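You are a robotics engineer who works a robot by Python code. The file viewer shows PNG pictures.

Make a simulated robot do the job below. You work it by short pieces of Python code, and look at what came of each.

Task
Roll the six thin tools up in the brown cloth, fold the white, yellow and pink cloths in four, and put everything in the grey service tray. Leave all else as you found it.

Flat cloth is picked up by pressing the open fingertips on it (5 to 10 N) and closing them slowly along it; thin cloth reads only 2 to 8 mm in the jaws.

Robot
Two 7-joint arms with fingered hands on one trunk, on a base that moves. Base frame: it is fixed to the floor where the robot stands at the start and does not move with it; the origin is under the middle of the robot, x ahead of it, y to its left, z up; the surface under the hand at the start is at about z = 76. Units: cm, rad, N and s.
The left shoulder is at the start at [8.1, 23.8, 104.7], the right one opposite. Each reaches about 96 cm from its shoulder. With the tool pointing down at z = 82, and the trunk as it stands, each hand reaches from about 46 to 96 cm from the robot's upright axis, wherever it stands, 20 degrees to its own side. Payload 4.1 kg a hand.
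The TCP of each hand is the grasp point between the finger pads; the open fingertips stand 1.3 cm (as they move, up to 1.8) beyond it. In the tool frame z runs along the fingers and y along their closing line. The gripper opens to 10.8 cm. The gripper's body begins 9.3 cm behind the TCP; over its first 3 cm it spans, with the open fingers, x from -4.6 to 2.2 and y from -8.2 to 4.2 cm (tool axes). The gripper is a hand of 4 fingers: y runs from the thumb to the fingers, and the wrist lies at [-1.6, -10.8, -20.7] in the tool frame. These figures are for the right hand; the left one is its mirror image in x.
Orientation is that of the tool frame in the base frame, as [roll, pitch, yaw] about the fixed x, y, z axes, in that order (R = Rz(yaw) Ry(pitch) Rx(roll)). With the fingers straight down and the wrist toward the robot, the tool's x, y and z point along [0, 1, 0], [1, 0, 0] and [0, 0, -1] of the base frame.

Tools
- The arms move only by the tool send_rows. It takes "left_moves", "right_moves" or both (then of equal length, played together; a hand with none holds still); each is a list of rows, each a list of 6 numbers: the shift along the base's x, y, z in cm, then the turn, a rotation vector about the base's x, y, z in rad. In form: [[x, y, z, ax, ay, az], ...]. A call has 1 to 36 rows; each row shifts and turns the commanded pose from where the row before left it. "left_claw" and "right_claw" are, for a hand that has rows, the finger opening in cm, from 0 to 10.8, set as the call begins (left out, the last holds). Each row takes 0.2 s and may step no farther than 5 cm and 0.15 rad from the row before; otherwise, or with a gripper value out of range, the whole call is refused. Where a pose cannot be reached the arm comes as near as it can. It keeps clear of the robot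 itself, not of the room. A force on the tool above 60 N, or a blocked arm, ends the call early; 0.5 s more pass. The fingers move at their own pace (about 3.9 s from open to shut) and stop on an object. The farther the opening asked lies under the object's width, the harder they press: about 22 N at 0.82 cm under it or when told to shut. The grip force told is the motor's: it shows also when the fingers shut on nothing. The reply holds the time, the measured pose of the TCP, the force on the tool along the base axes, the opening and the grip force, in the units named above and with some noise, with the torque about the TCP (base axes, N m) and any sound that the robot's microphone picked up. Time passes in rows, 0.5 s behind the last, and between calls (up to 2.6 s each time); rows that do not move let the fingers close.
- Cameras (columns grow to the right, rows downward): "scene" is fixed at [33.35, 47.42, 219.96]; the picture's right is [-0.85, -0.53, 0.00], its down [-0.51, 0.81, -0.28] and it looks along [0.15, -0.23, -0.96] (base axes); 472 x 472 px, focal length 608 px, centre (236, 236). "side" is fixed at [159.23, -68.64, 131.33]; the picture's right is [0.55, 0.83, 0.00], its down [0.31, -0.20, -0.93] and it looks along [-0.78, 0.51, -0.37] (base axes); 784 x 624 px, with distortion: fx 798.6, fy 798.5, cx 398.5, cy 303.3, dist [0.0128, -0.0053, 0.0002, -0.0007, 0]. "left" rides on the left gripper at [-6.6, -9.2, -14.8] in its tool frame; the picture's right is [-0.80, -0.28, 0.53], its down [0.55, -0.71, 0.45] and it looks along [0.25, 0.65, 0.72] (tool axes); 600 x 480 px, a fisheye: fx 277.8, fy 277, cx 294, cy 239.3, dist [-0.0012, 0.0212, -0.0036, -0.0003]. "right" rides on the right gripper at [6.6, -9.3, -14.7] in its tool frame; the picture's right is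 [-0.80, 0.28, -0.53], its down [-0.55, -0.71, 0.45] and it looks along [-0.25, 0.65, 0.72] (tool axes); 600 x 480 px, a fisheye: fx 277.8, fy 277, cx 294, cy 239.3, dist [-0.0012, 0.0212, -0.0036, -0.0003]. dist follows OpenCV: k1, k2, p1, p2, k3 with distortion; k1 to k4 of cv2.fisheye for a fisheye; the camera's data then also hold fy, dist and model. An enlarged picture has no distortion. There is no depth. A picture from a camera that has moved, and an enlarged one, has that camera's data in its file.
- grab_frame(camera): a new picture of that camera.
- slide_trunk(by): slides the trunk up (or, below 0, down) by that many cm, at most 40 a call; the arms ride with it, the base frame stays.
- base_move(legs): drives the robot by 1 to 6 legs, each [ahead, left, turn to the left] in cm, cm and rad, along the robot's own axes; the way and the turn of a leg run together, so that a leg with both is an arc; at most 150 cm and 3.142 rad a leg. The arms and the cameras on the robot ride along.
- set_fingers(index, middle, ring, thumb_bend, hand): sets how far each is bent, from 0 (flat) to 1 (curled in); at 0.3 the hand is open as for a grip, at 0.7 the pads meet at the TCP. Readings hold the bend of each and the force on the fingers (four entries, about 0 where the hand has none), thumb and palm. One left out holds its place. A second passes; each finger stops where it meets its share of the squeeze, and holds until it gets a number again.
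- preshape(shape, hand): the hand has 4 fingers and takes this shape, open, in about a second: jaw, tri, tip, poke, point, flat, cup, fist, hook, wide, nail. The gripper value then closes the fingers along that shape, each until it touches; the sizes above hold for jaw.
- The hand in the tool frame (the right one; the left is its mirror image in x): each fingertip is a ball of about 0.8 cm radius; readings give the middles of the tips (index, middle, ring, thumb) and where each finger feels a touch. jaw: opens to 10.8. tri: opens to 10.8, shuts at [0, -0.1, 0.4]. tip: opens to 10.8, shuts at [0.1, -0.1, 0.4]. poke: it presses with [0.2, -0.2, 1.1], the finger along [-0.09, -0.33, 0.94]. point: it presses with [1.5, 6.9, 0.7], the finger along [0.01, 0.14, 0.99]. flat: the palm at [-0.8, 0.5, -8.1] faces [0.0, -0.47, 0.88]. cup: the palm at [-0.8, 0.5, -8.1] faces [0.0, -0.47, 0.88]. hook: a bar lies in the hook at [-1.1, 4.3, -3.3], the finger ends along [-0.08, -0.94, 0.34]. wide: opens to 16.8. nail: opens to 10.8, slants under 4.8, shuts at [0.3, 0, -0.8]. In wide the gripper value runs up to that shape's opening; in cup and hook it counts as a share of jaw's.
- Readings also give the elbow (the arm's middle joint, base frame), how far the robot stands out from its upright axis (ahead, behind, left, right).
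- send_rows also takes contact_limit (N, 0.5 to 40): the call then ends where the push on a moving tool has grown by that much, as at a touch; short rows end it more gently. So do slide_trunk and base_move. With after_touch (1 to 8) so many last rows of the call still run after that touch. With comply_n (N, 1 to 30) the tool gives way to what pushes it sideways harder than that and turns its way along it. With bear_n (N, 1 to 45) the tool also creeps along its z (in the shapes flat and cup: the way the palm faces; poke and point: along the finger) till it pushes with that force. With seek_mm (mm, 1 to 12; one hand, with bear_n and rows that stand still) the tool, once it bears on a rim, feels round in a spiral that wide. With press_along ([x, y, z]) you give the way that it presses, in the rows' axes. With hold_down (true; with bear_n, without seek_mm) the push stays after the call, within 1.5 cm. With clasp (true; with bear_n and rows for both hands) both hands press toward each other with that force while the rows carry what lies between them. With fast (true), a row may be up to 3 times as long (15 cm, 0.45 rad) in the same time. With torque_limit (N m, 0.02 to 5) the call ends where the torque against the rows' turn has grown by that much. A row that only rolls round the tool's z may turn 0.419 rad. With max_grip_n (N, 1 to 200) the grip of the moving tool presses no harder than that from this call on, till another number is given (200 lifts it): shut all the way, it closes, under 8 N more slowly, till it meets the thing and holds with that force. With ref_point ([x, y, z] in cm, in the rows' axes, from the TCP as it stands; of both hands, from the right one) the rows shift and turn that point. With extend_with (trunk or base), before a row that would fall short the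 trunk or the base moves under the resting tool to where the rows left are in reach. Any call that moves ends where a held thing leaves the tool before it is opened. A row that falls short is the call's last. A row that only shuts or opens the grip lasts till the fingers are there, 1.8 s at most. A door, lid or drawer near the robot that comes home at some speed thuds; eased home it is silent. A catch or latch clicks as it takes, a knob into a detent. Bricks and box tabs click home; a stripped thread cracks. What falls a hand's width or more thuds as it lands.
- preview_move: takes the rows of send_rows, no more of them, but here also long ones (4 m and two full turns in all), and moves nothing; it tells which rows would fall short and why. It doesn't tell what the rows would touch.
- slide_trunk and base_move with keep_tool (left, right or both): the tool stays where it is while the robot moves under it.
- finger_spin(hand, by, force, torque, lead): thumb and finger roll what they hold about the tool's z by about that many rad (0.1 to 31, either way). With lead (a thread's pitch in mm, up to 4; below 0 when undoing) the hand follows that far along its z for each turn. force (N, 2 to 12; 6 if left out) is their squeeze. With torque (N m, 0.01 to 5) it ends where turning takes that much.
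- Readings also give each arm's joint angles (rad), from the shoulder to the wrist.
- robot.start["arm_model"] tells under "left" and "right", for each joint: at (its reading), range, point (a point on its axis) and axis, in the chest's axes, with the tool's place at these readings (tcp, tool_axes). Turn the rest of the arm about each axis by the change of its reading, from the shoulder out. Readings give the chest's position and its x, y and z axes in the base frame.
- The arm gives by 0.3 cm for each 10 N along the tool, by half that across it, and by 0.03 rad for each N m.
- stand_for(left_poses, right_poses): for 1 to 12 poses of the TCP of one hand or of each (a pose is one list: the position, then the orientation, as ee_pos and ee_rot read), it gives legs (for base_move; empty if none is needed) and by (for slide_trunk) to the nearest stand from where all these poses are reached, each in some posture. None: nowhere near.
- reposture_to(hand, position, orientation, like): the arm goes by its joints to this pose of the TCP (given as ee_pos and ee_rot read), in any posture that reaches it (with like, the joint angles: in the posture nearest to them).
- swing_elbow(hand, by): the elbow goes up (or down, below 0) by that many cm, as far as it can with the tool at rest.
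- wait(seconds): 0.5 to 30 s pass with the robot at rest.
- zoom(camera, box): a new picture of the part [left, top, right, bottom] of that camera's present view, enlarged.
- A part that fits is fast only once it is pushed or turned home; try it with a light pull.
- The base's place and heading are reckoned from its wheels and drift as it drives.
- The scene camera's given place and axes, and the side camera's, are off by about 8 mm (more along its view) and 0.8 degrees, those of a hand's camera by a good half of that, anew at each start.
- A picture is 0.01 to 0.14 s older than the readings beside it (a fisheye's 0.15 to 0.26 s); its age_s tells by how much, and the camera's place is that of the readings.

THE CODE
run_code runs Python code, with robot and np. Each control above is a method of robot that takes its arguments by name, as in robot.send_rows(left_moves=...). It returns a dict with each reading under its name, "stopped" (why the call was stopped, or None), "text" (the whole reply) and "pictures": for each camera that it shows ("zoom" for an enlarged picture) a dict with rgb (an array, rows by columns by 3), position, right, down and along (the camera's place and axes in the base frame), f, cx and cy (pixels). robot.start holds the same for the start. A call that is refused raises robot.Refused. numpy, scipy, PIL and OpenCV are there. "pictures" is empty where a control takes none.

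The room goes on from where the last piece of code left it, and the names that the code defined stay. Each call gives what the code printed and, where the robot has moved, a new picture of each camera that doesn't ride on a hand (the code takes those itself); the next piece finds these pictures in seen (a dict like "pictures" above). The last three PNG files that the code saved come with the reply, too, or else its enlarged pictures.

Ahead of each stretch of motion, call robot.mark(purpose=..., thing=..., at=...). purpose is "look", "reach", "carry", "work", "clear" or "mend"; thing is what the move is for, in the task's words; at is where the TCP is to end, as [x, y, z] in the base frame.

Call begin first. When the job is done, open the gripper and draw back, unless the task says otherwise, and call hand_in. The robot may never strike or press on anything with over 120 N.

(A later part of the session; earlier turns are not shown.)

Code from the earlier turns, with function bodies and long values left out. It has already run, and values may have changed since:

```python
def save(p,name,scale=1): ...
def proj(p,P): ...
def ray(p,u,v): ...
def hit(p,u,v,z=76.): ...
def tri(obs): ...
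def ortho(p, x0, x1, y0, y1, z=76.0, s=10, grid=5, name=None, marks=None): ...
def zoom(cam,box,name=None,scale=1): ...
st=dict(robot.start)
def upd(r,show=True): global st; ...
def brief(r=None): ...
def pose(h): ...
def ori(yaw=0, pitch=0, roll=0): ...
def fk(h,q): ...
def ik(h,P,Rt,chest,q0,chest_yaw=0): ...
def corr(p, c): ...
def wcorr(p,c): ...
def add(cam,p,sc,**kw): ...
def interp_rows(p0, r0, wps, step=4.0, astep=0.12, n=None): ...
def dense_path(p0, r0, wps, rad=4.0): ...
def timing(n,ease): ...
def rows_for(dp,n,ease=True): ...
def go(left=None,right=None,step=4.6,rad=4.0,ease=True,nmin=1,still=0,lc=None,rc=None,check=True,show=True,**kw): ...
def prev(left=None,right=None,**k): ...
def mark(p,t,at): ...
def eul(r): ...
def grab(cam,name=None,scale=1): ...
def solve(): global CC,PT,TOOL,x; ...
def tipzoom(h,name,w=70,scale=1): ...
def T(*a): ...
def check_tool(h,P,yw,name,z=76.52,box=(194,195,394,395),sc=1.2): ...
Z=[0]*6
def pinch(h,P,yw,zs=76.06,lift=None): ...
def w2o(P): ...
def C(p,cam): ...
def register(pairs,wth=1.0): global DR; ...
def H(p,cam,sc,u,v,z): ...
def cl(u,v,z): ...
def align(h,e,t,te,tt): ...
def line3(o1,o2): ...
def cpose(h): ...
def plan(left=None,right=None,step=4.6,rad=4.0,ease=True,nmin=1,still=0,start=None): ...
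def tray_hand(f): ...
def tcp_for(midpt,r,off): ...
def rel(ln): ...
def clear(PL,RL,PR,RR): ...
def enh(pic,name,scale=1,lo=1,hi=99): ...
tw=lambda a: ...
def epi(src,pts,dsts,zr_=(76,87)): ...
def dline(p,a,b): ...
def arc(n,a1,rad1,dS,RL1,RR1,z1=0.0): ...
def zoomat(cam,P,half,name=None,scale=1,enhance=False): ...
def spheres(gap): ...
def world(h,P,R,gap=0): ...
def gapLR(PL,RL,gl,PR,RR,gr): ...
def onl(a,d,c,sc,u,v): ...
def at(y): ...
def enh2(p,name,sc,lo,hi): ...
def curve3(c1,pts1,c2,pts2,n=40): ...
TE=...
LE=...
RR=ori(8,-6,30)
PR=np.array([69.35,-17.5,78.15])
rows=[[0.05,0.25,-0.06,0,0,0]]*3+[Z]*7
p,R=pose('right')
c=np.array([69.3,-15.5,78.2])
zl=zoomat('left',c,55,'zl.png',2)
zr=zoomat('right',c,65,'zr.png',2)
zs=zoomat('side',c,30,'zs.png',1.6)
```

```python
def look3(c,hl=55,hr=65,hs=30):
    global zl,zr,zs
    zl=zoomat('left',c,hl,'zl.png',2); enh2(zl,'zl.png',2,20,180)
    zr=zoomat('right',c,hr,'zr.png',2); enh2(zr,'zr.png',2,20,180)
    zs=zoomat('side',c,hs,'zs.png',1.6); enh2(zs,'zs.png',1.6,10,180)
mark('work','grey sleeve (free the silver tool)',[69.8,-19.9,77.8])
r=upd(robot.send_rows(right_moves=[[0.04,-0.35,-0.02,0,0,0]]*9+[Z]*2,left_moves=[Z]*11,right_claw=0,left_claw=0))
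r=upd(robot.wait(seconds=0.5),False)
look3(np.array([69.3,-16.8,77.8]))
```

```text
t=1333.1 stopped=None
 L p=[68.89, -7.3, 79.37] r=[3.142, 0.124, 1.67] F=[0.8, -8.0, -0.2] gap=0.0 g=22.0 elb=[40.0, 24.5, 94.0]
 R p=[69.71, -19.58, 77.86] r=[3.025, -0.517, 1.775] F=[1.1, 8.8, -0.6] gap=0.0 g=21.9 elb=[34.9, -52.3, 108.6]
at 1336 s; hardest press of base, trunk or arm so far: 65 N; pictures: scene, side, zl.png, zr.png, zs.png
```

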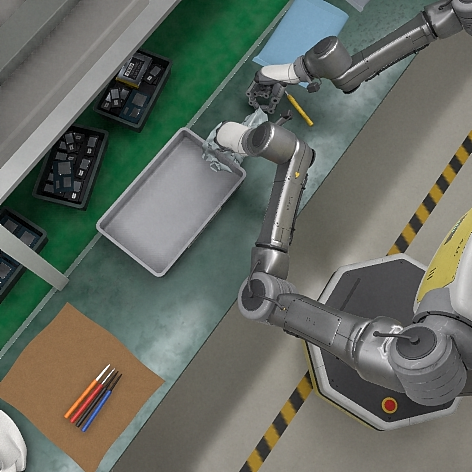

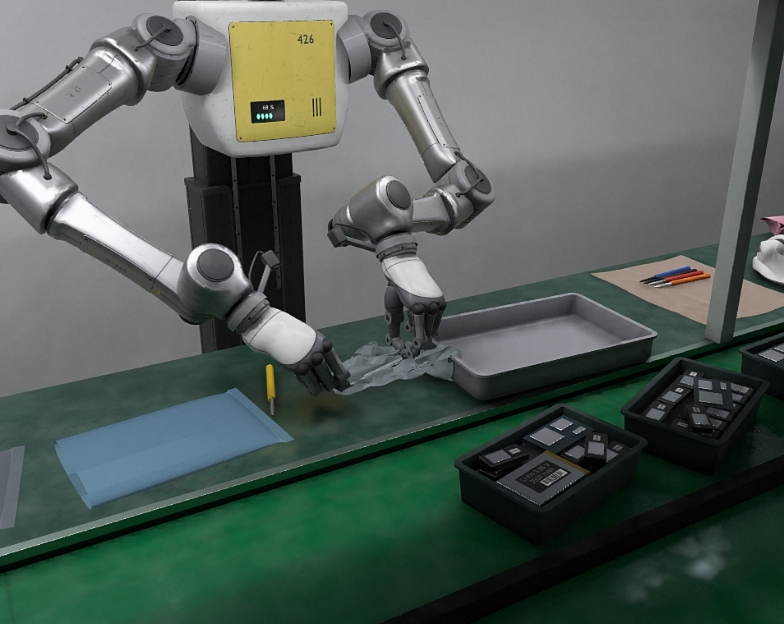

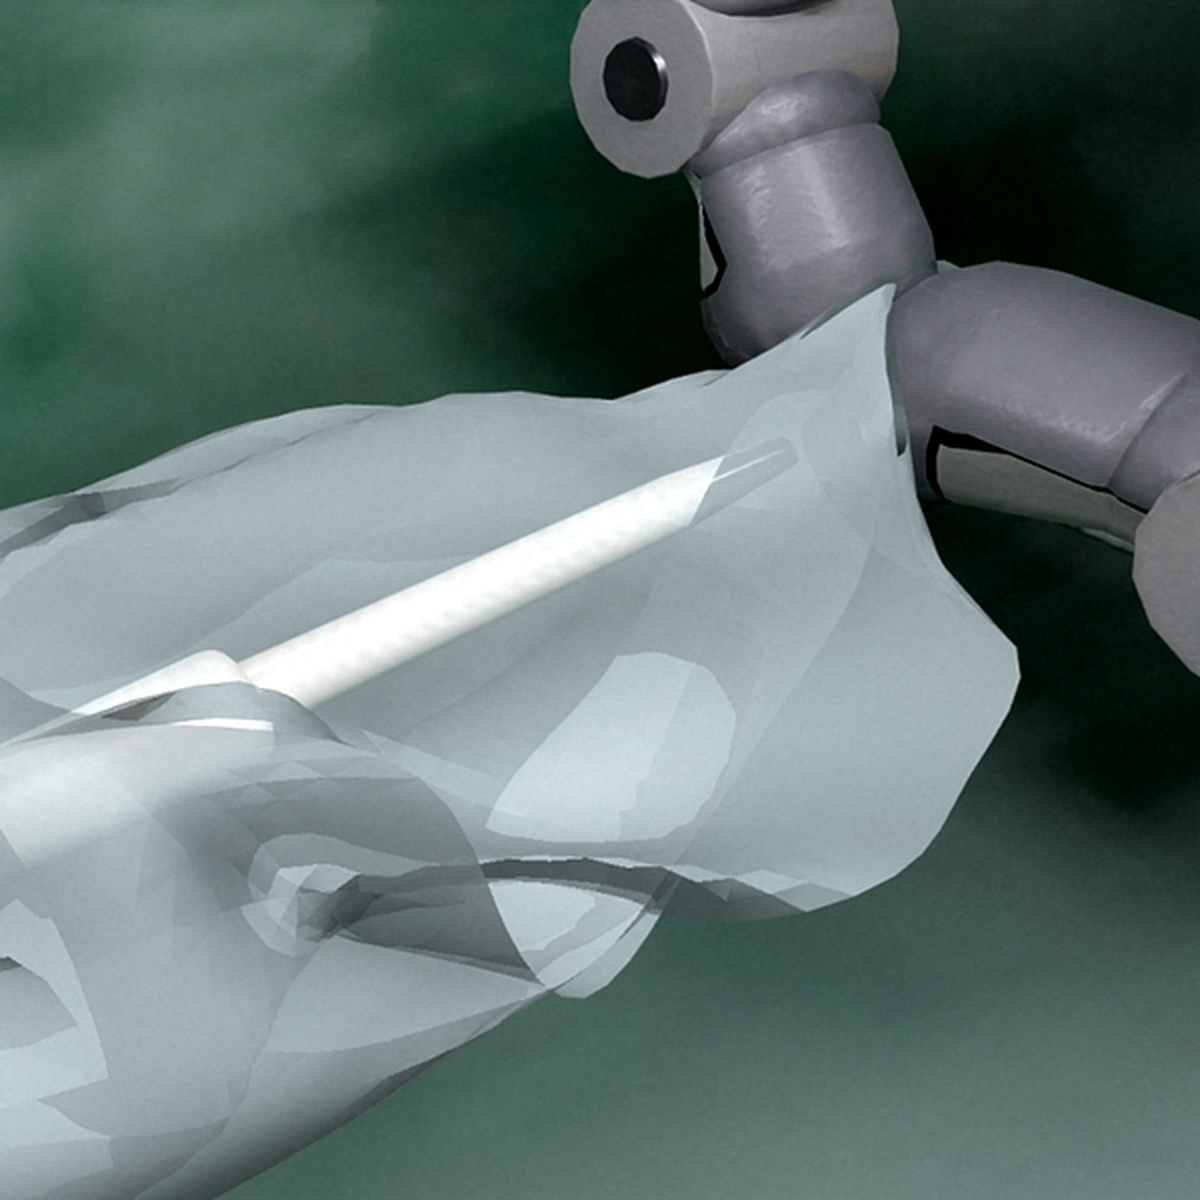

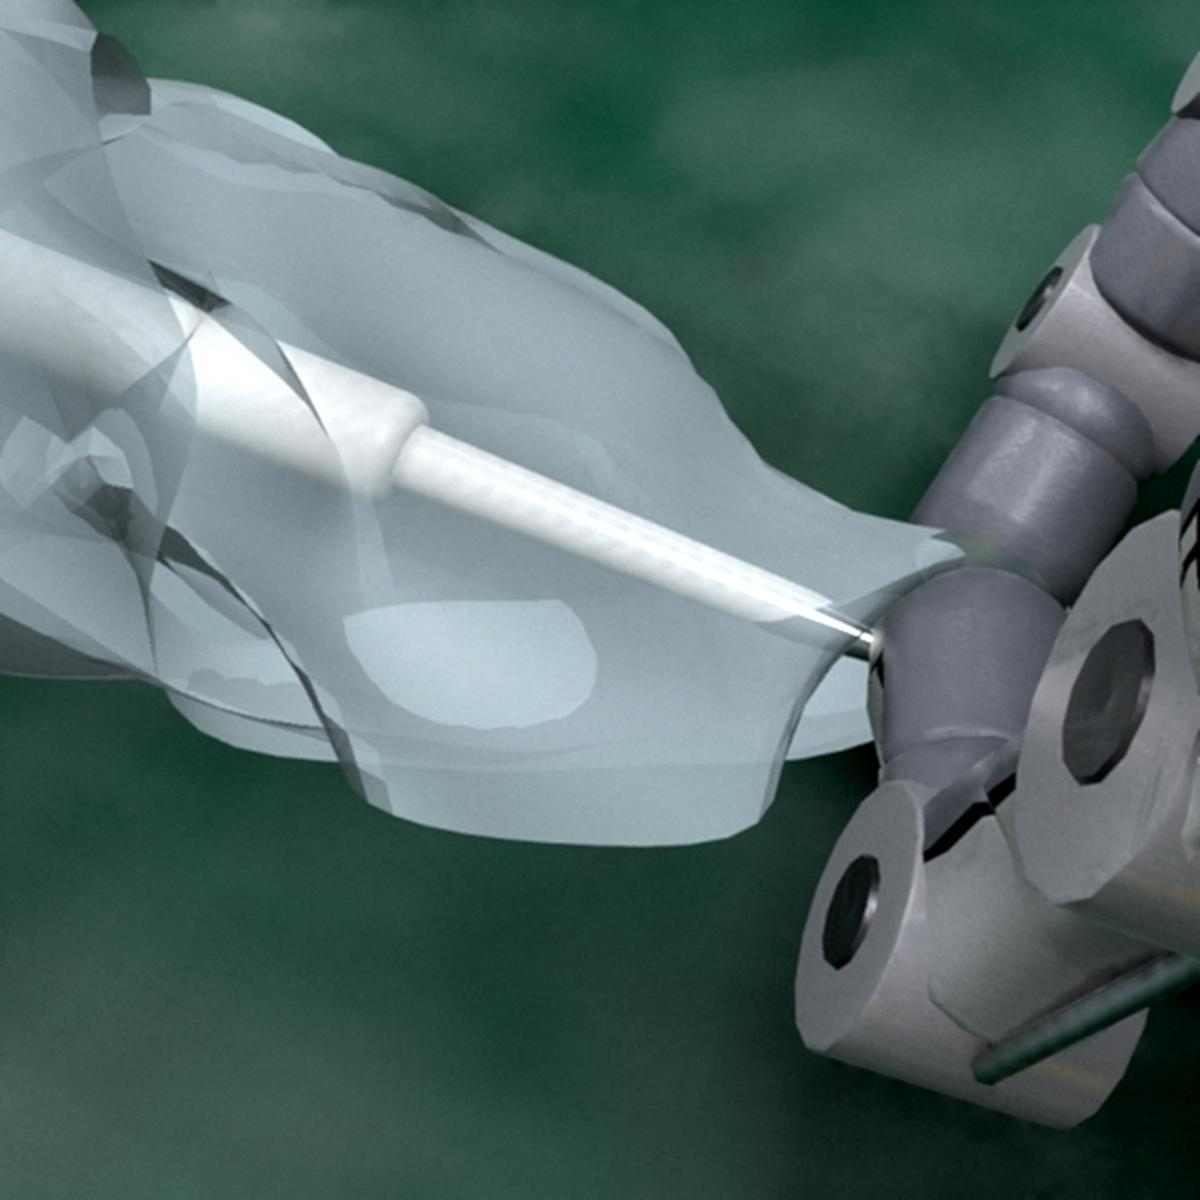

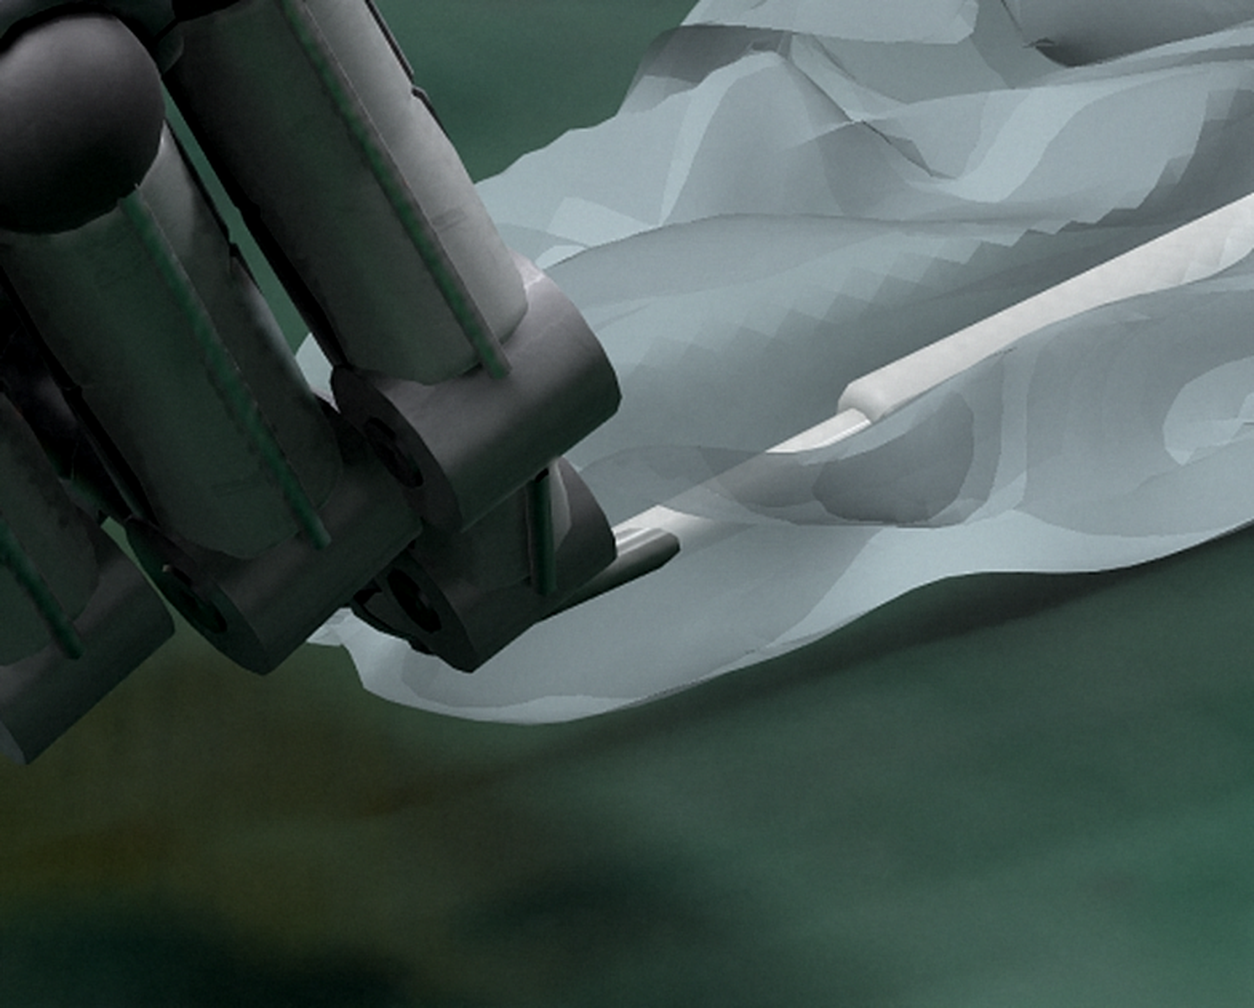

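```python
a,d=line3(('right',zr,2,(410,460),(870,645)),('side',zs,1.6,(860,418),(620,552))); print(a,d)
print('tip',onl(a,d,C(zl,'left'),2,792,452),'shoulder',onl(a,d,C(zr,'right'),2,410,460))
print('lip')
LE=curve3(('left',zl,2),[(872,545),(820,660),(750,760),(690,850),(630,960)],('right',zr,2),np.array([(900,738),(870,745),(790,760),(600,768),(380,762),(240,745),(175,700)],float),15)
print('top')
TE=curve3(('left',zl,2),[(893,287),(905,470),(940,560),(1018,660),(925,855)],('right',zr,2),np.array([(960,550),(880,620),(800,710),(762,820),(700,843),(500,838),(370,800)],float),15)
for X in list(LE): print(X,(np.array(proj(C(zs,'side'),X))*1.6).round())
p,R=pose('right'); print((p+R.apply(st['right_fingertips'])).round(2))
zr4=zoomat('right',(69.3,-18.6,77.6),30,'zr4.png',2); enh2(zr4,'zr4.png',2,20,190)
zl4=zoomat('left',(69.3,-18.6,77.6),25,'zl4.png',2); enh2(zl4,'zl4.png',2,80,170)
zs4=zoomat('side',(69.3,-18.6,77.4),15,'zs4.png',1.6); enh2(zs4,'zs4.png',1.6,10,150)
```

```text
plane angle 88.0
[ 69.22486486 -14.66074625  77.94433643] [-0.14714363  0.97746994  0.15133163]
tip [ 69.89878267 -19.1375586   77.25123757] shoulder [ 69.22339342 -14.65097156  77.94584975]
lip
(872, 545) [ 68.82 -19.1   77.45] [0. 0.] [859. 747.]
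(820, 660) [ 68.07 -18.27  77.6 ] [0.02 0.02] [722. 763.]
(750, 760) [ 67.47 -17.43  77.76] [0. 0.] [584. 768.]
(690, 850) [ 66.91 -16.7   78.01] [0.01 0.01] [459. 764.]
(630, 960) [ 66.12 -15.86  78.61] [0.01 0.01] [290. 751.]
top
(893, 287) [ 69.48 -19.51  79.55] [0.07 0.07] [960. 550.]
(905, 470) [ 68.52 -19.05  78.96] [0.01 0.01] [846. 659.]
(940, 560) [ 67.92 -18.93  78.75] [0.01 0.01] [795. 726.]
(1018, 660) [ 67.12 -18.97  78.58] [0.01 0.01] [744. 827.]
(925, 855) [ 65.88 -17.58  79.23] [0.01 0.01] [472. 830.]
[ 68.82 -19.1   77.45] [365. 590.]
[ 68.07 -18.27  77.6 ] [408. 516.]
[ 67.47 -17.43  77.76] [460. 448.]
[ 66.91 -16.7   78.01] [502. 377.]
[ 66.12 -15.86  78.61] [541. 258.]
[[ 70.48 -19.59  78.68]
 [ 69.52 -23.68  82.94]
 [ 69.59 -25.57  82.61]
 [ 68.99 -19.93  78.69]]
at 1341 s; hardest press of base, trunk or arm so far: 65 N; pictures: zr4.png, zl4.png, zs4.png
```

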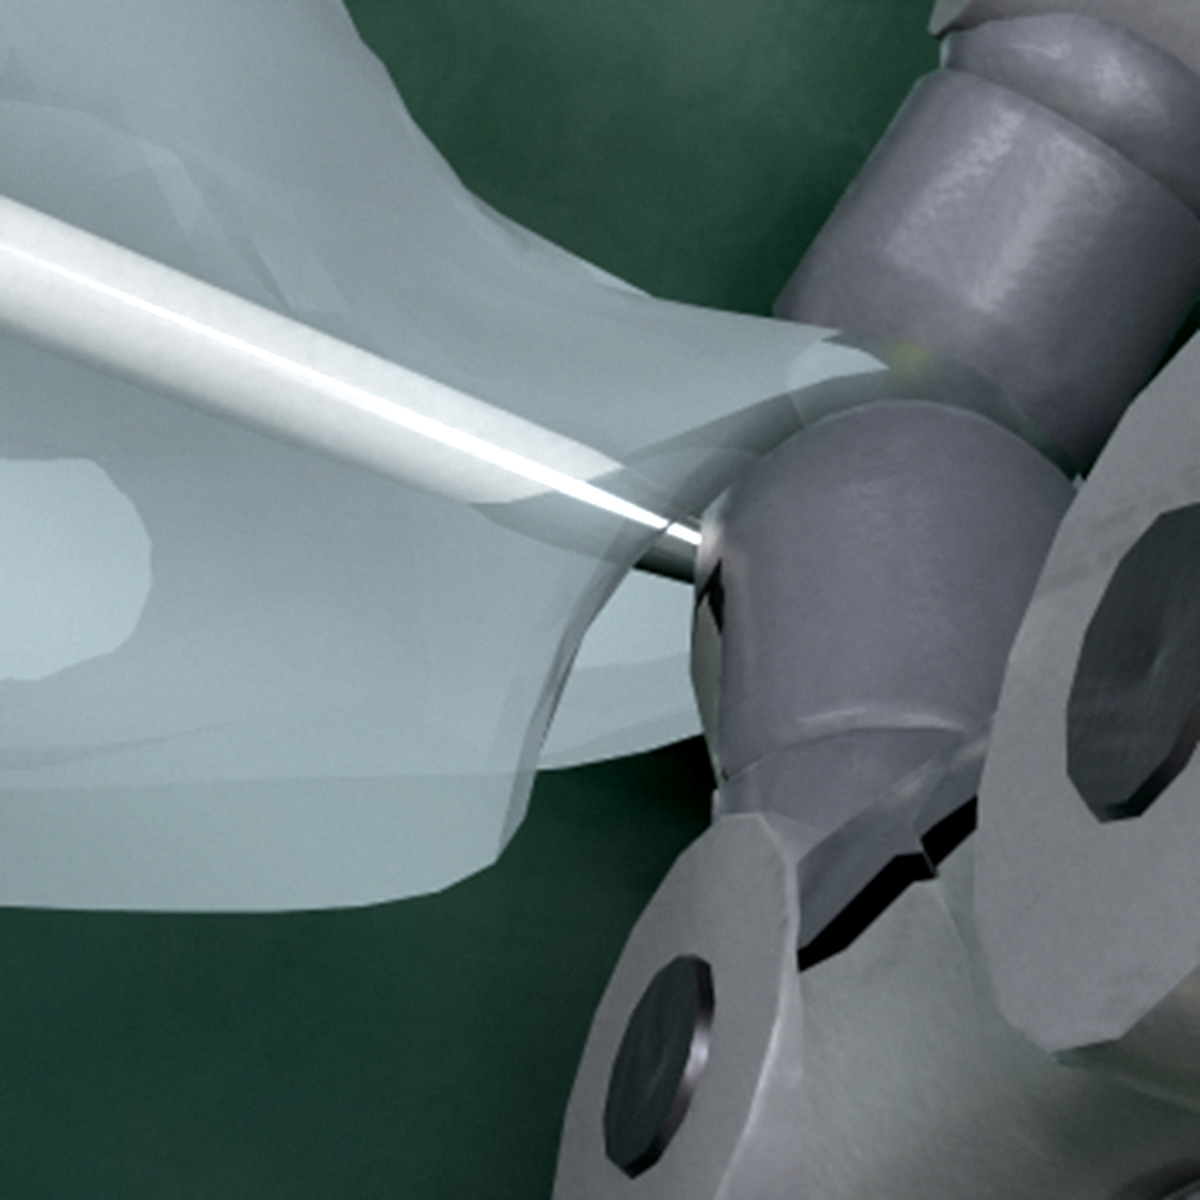

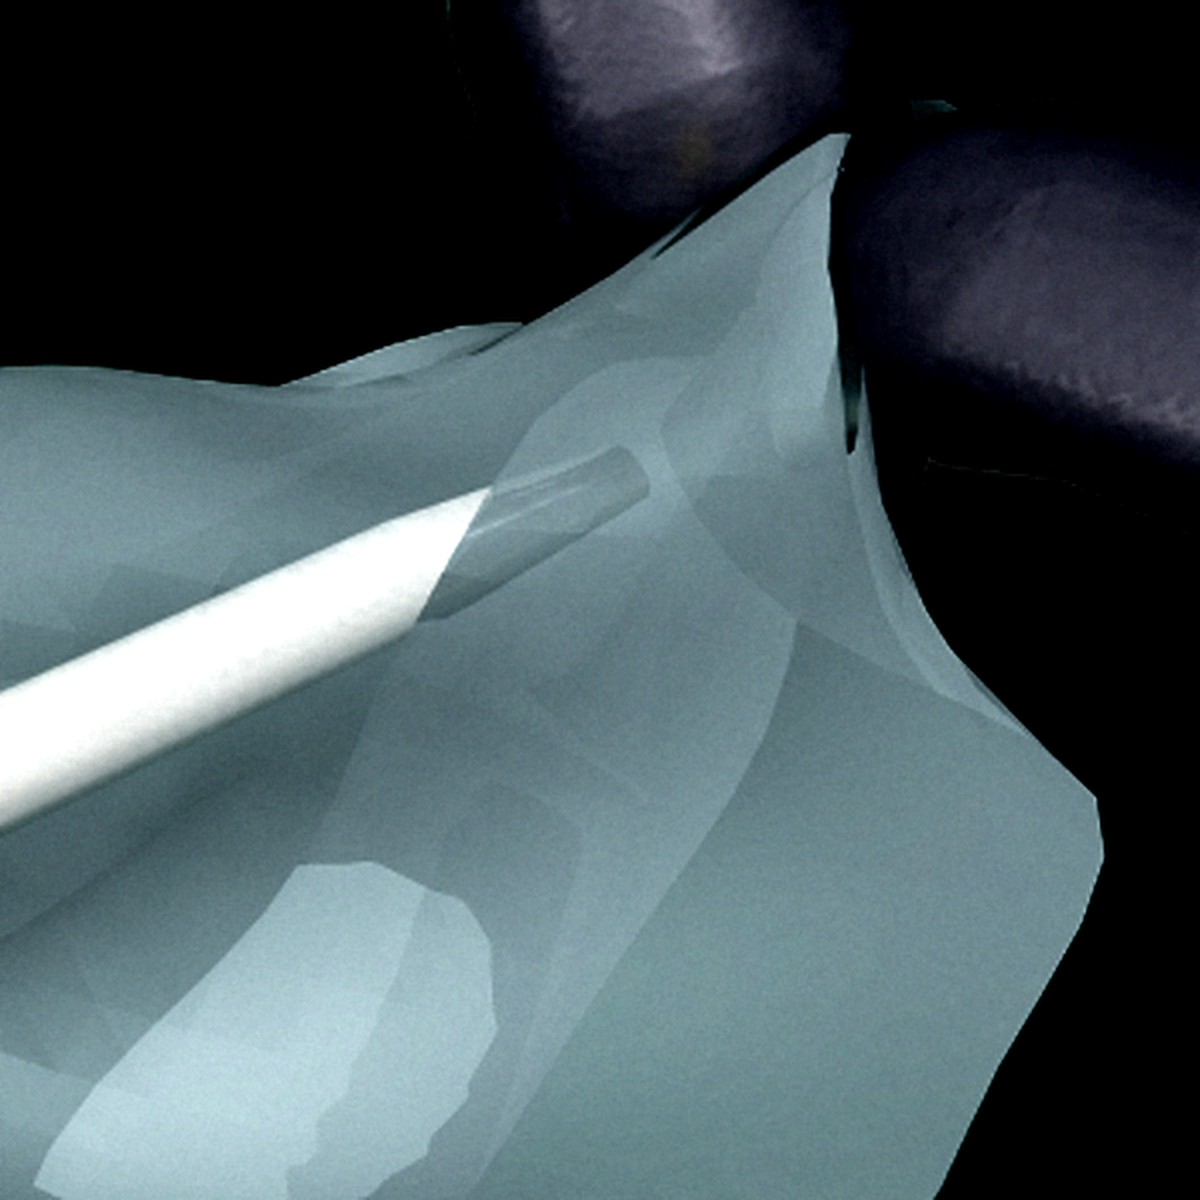

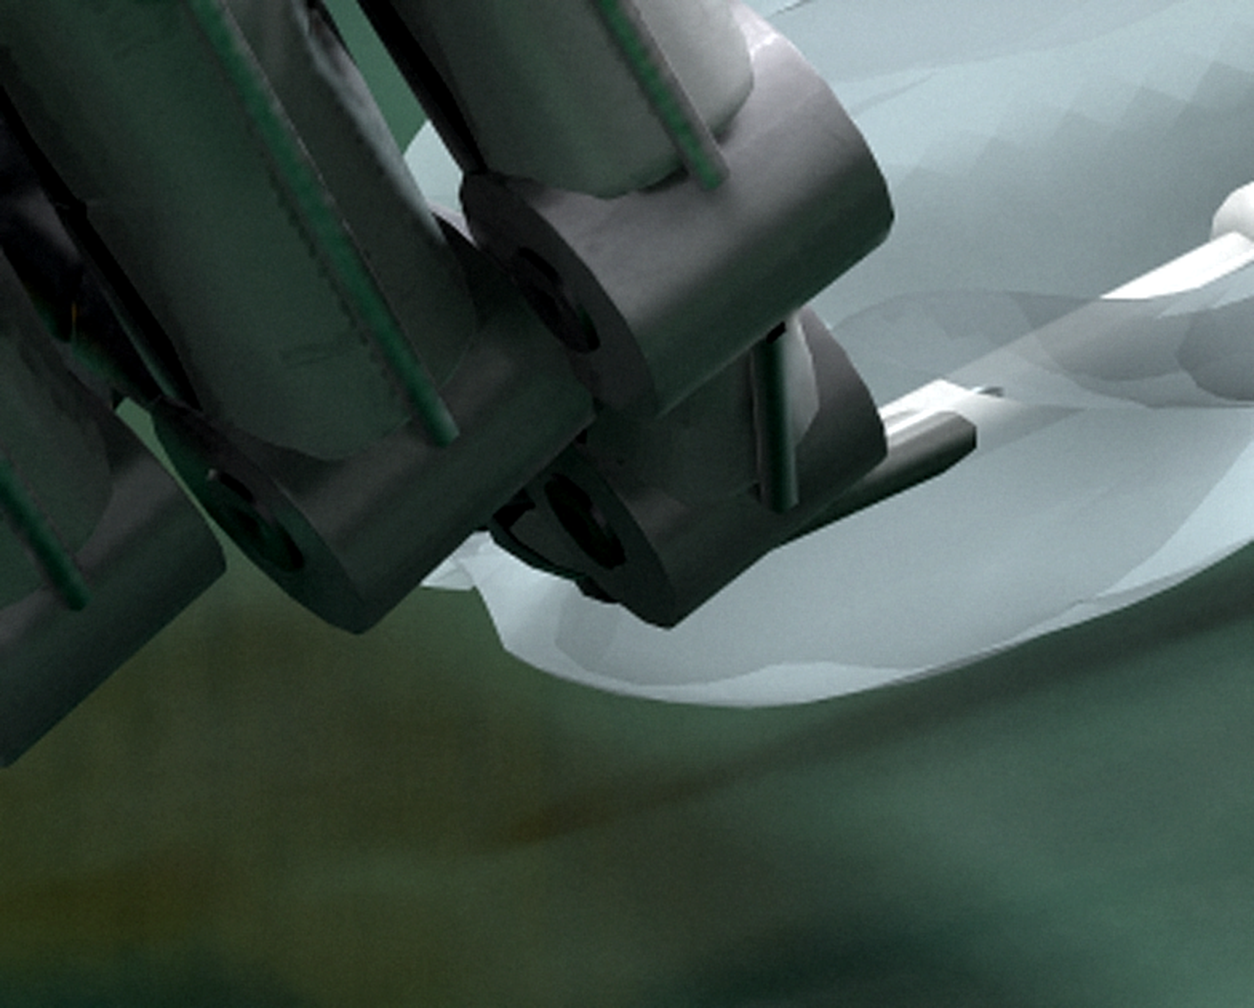

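```python
mark('work','grey sleeve (free the silver tool)',[70.9,-19.6,77.1])
L=[[-0.03,0.0,-0.3,0,0,0]]*7+[Z]*6
Rr=[[0,0.02,0,0,0,0]]*5+[[0.15,0,-0.09,0,0,0]]*7+[Z]
r=upd(robot.send_rows(left_moves=L,right_moves=Rr,left_claw=0,right_claw=0))
r=upd(robot.wait(seconds=0.5),False)
look3(np.array([69.5,-17.2,77.3]),50,55,28)
```

```text
t=1344.4 stopped=None
 L p=[68.83, -7.3, 77.87] r=[3.138, 0.126, 1.672] F=[3.0, -7.7, 12.1] gap=0.05 g=16.6 elb=[39.4, 24.4, 93.4]
 R p=[70.73, -19.54, 77.27] r=[3.025, -0.515, 1.773] F=[-1.4, 4.7, 0.1] gap=0.0 g=22.4 elb=[35.6, -51.6, 108.2]
at 1348 s; hardest press of base, trunk or arm so far: 65 N; pictures: scene, side, zl.png, zr.png, zs.png
```

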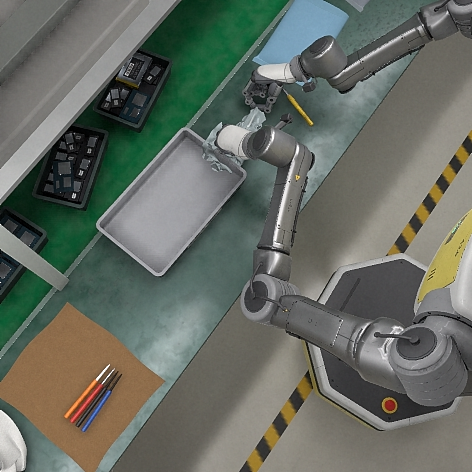

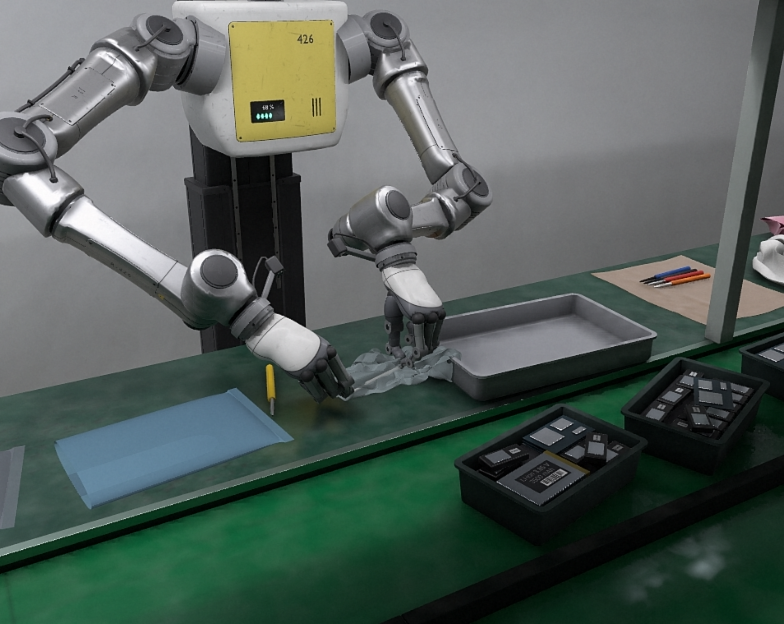

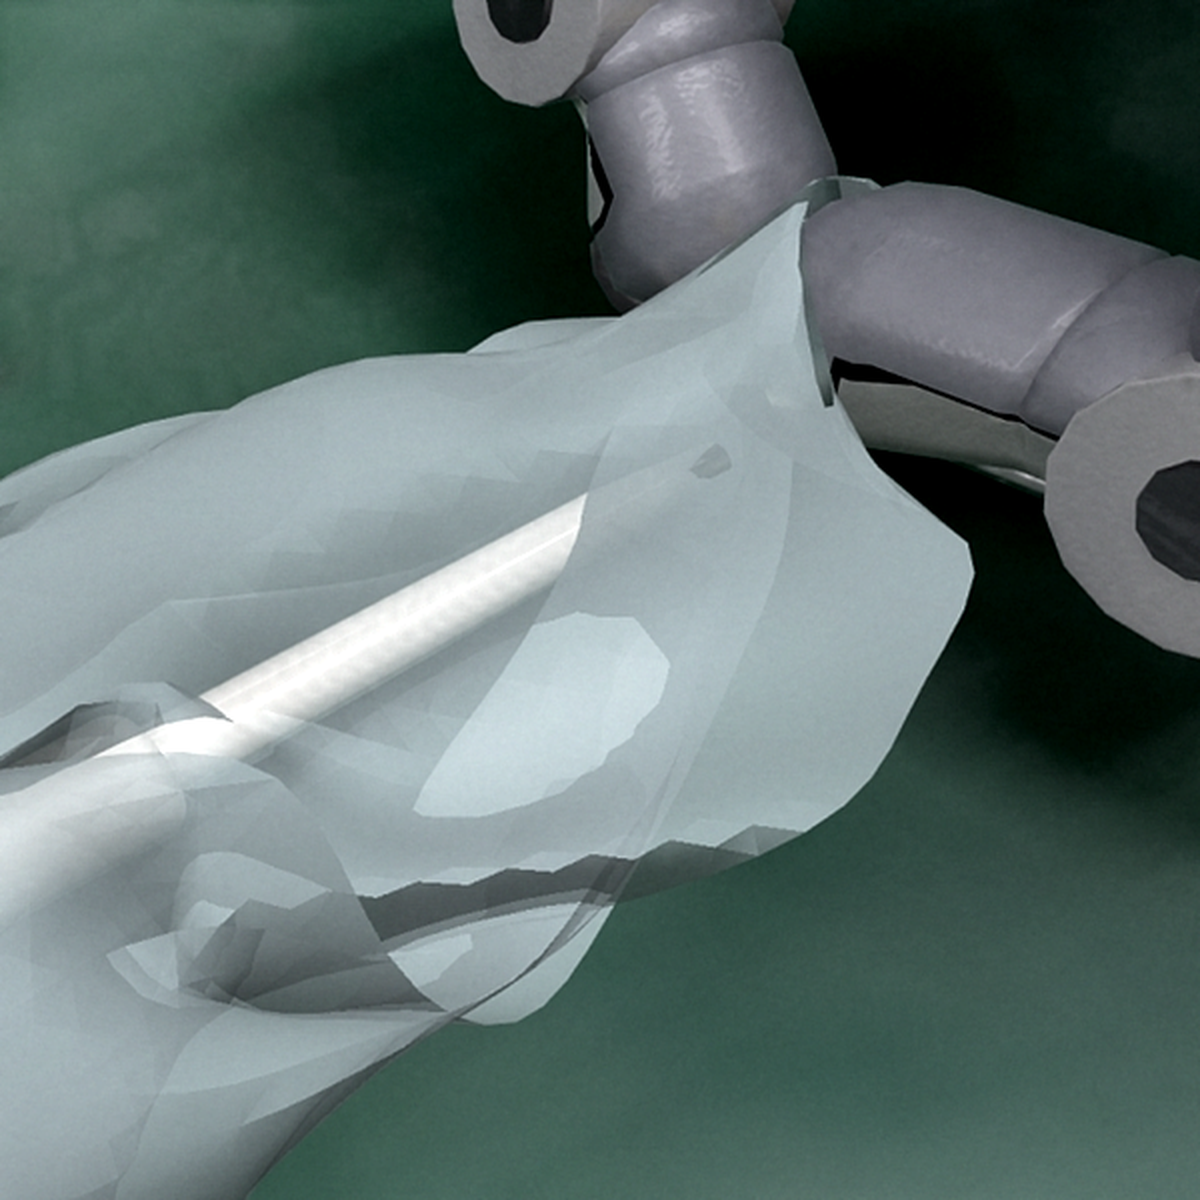

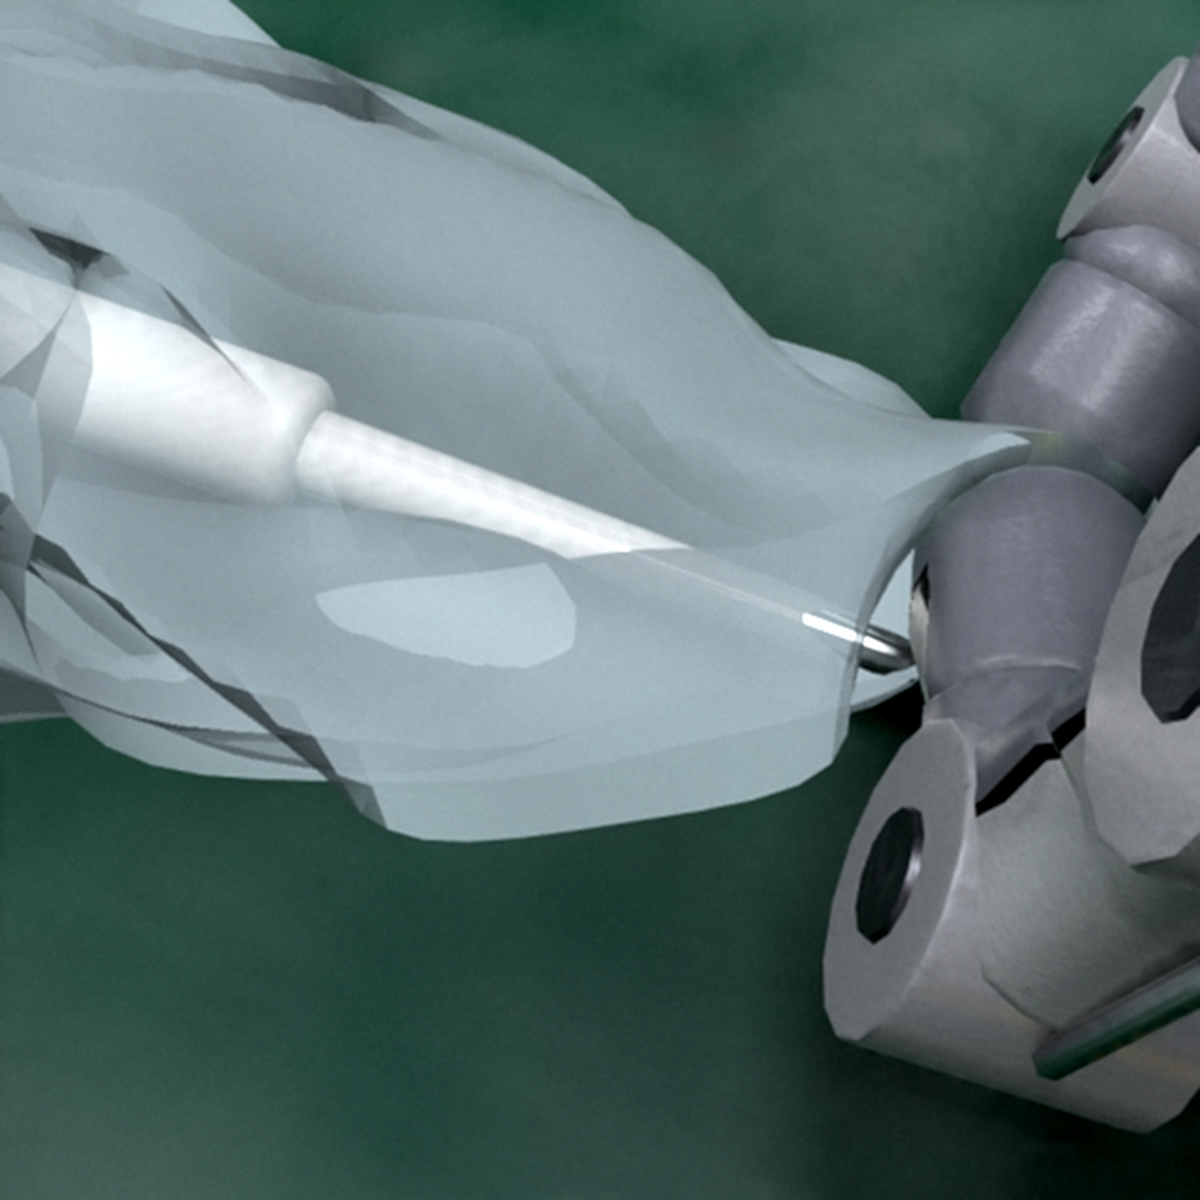

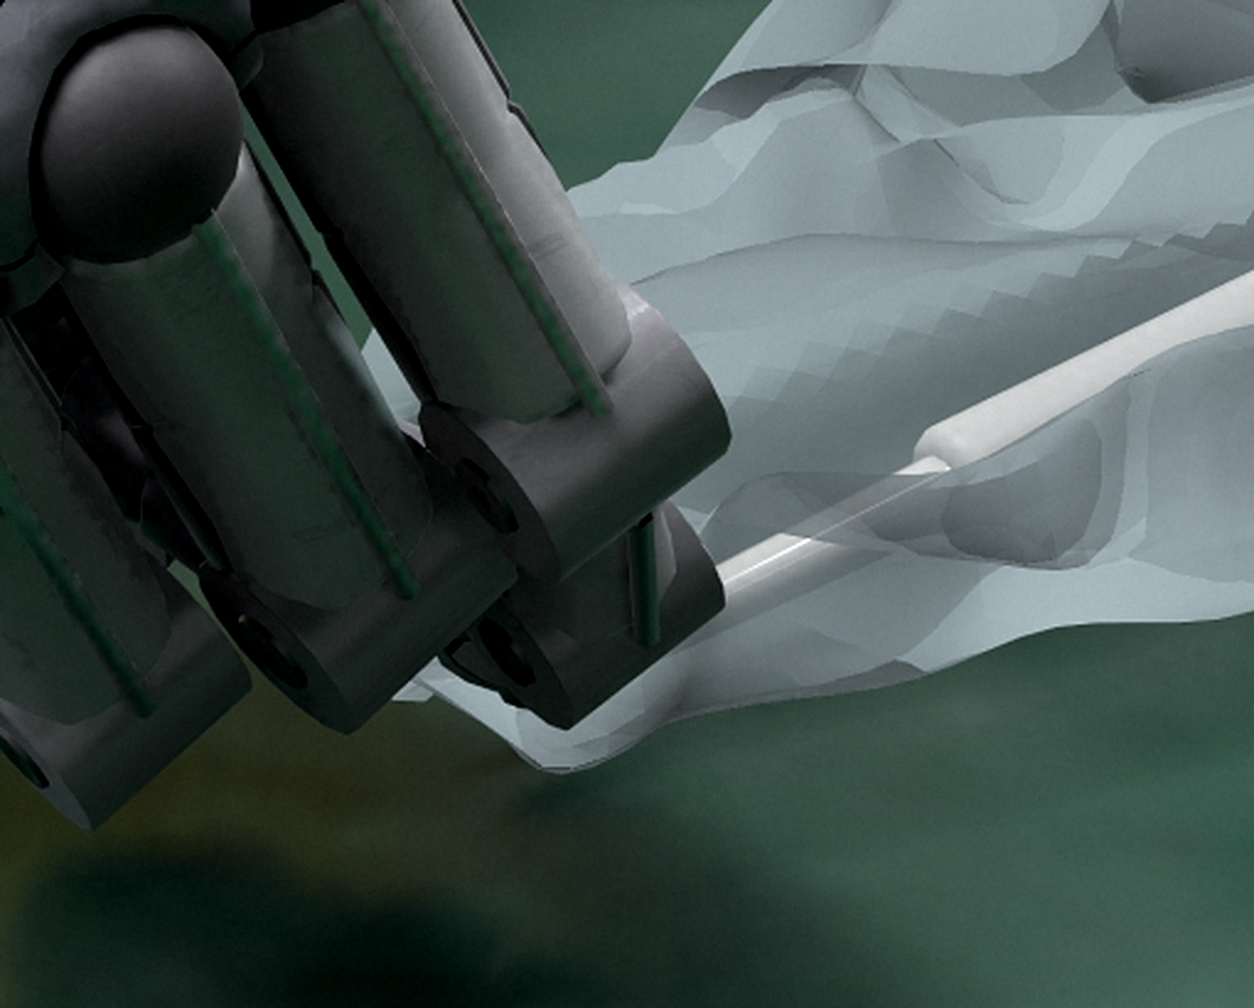

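```python
a,d=line3(('right',zr,2,(312,452),(900,655)),('side',zs,1.6,(940,470),(730,592))); print(a,d)
print('tip',onl(a,d,C(zl,'left'),2,728,456),'shoulder',onl(a,d,C(zr,'right'),2,312,452))
print('lip')
LE=curve3(('left',zl,2),[(793,460),(775,570),(720,710),(660,830),(600,925)],('right',zr,2),np.array([(918,680),(850,712),(700,735),(500,770),(300,783),(150,765),(70,720)],float),15)
print('top')
TE=curve3(('left',zl,2),[(805,205),(835,410),(880,470),(970,560),(875,778)],('right',zr,2),np.array([(1030,440),(930,520),(870,620),(835,762),(780,790),(500,840),(390,830)],float),15)
p,R=pose('right'); print((p+R.apply(st['right_fingertips'])).round(2))
zr4=zoomat('right',(70,-18.6,76.9),28,'zr4.png',2); enh2(zr4,'zr4.png',2,60,190)
zl4=zoomat('left',(70,-18.6,76.9),25,'zl4.png',2); enh2(zl4,'zl4.png',2,80,170)
```

```text
plane angle 85.0
[ 69.4813859  -14.30424971  76.9165739 ] [-0.19135496  0.97298616  0.12915574]
tip [ 70.44007423 -19.17891039  76.26950362] shoulder [ 69.53496529 -14.57668584  76.88041029]
lip
(793, 460) [ 69.83 -19.19  77.14] [0.09 0.09] [918. 680.]
(775, 570) [ 69.33 -18.75  76.93] [0. 0.] [829. 715.]
(720, 710) [ 68.35 -17.84  77.24] [0.01 0.01] [629. 748.]
(660, 830) [ 67.71 -17.1   77.29] [0. 0.] [471. 772.]
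(600, 925) [ 67.18 -16.45  77.45] [0.01 0.01] [329. 781.]
top
(805, 205) [ 70.43 -19.49  79.08] [0.03 0.03] [1030.  440.]
(835, 410) [ 69.35 -19.07  78.49] [0. 0.] [887. 591.]
(880, 470) [ 68.93 -19.11  78.32] [0. 0.] [860. 661.]
(970, 560) [ 68.19 -19.21  78.2 ] [0. 0.] [815. 772.]
(875, 778) [ 67.1  -18.01  78.21] [0. 0.] [540. 833.]
[[ 71.44 -19.46  77.95]
 [ 70.53 -23.63  82.36]
 [ 70.59 -25.52  82.03]
 [ 70.01 -19.88  78.11]]
at 1352 s; hardest press of base, trunk or arm so far: 65 N; pictures: zr4.png, zl4.png
```

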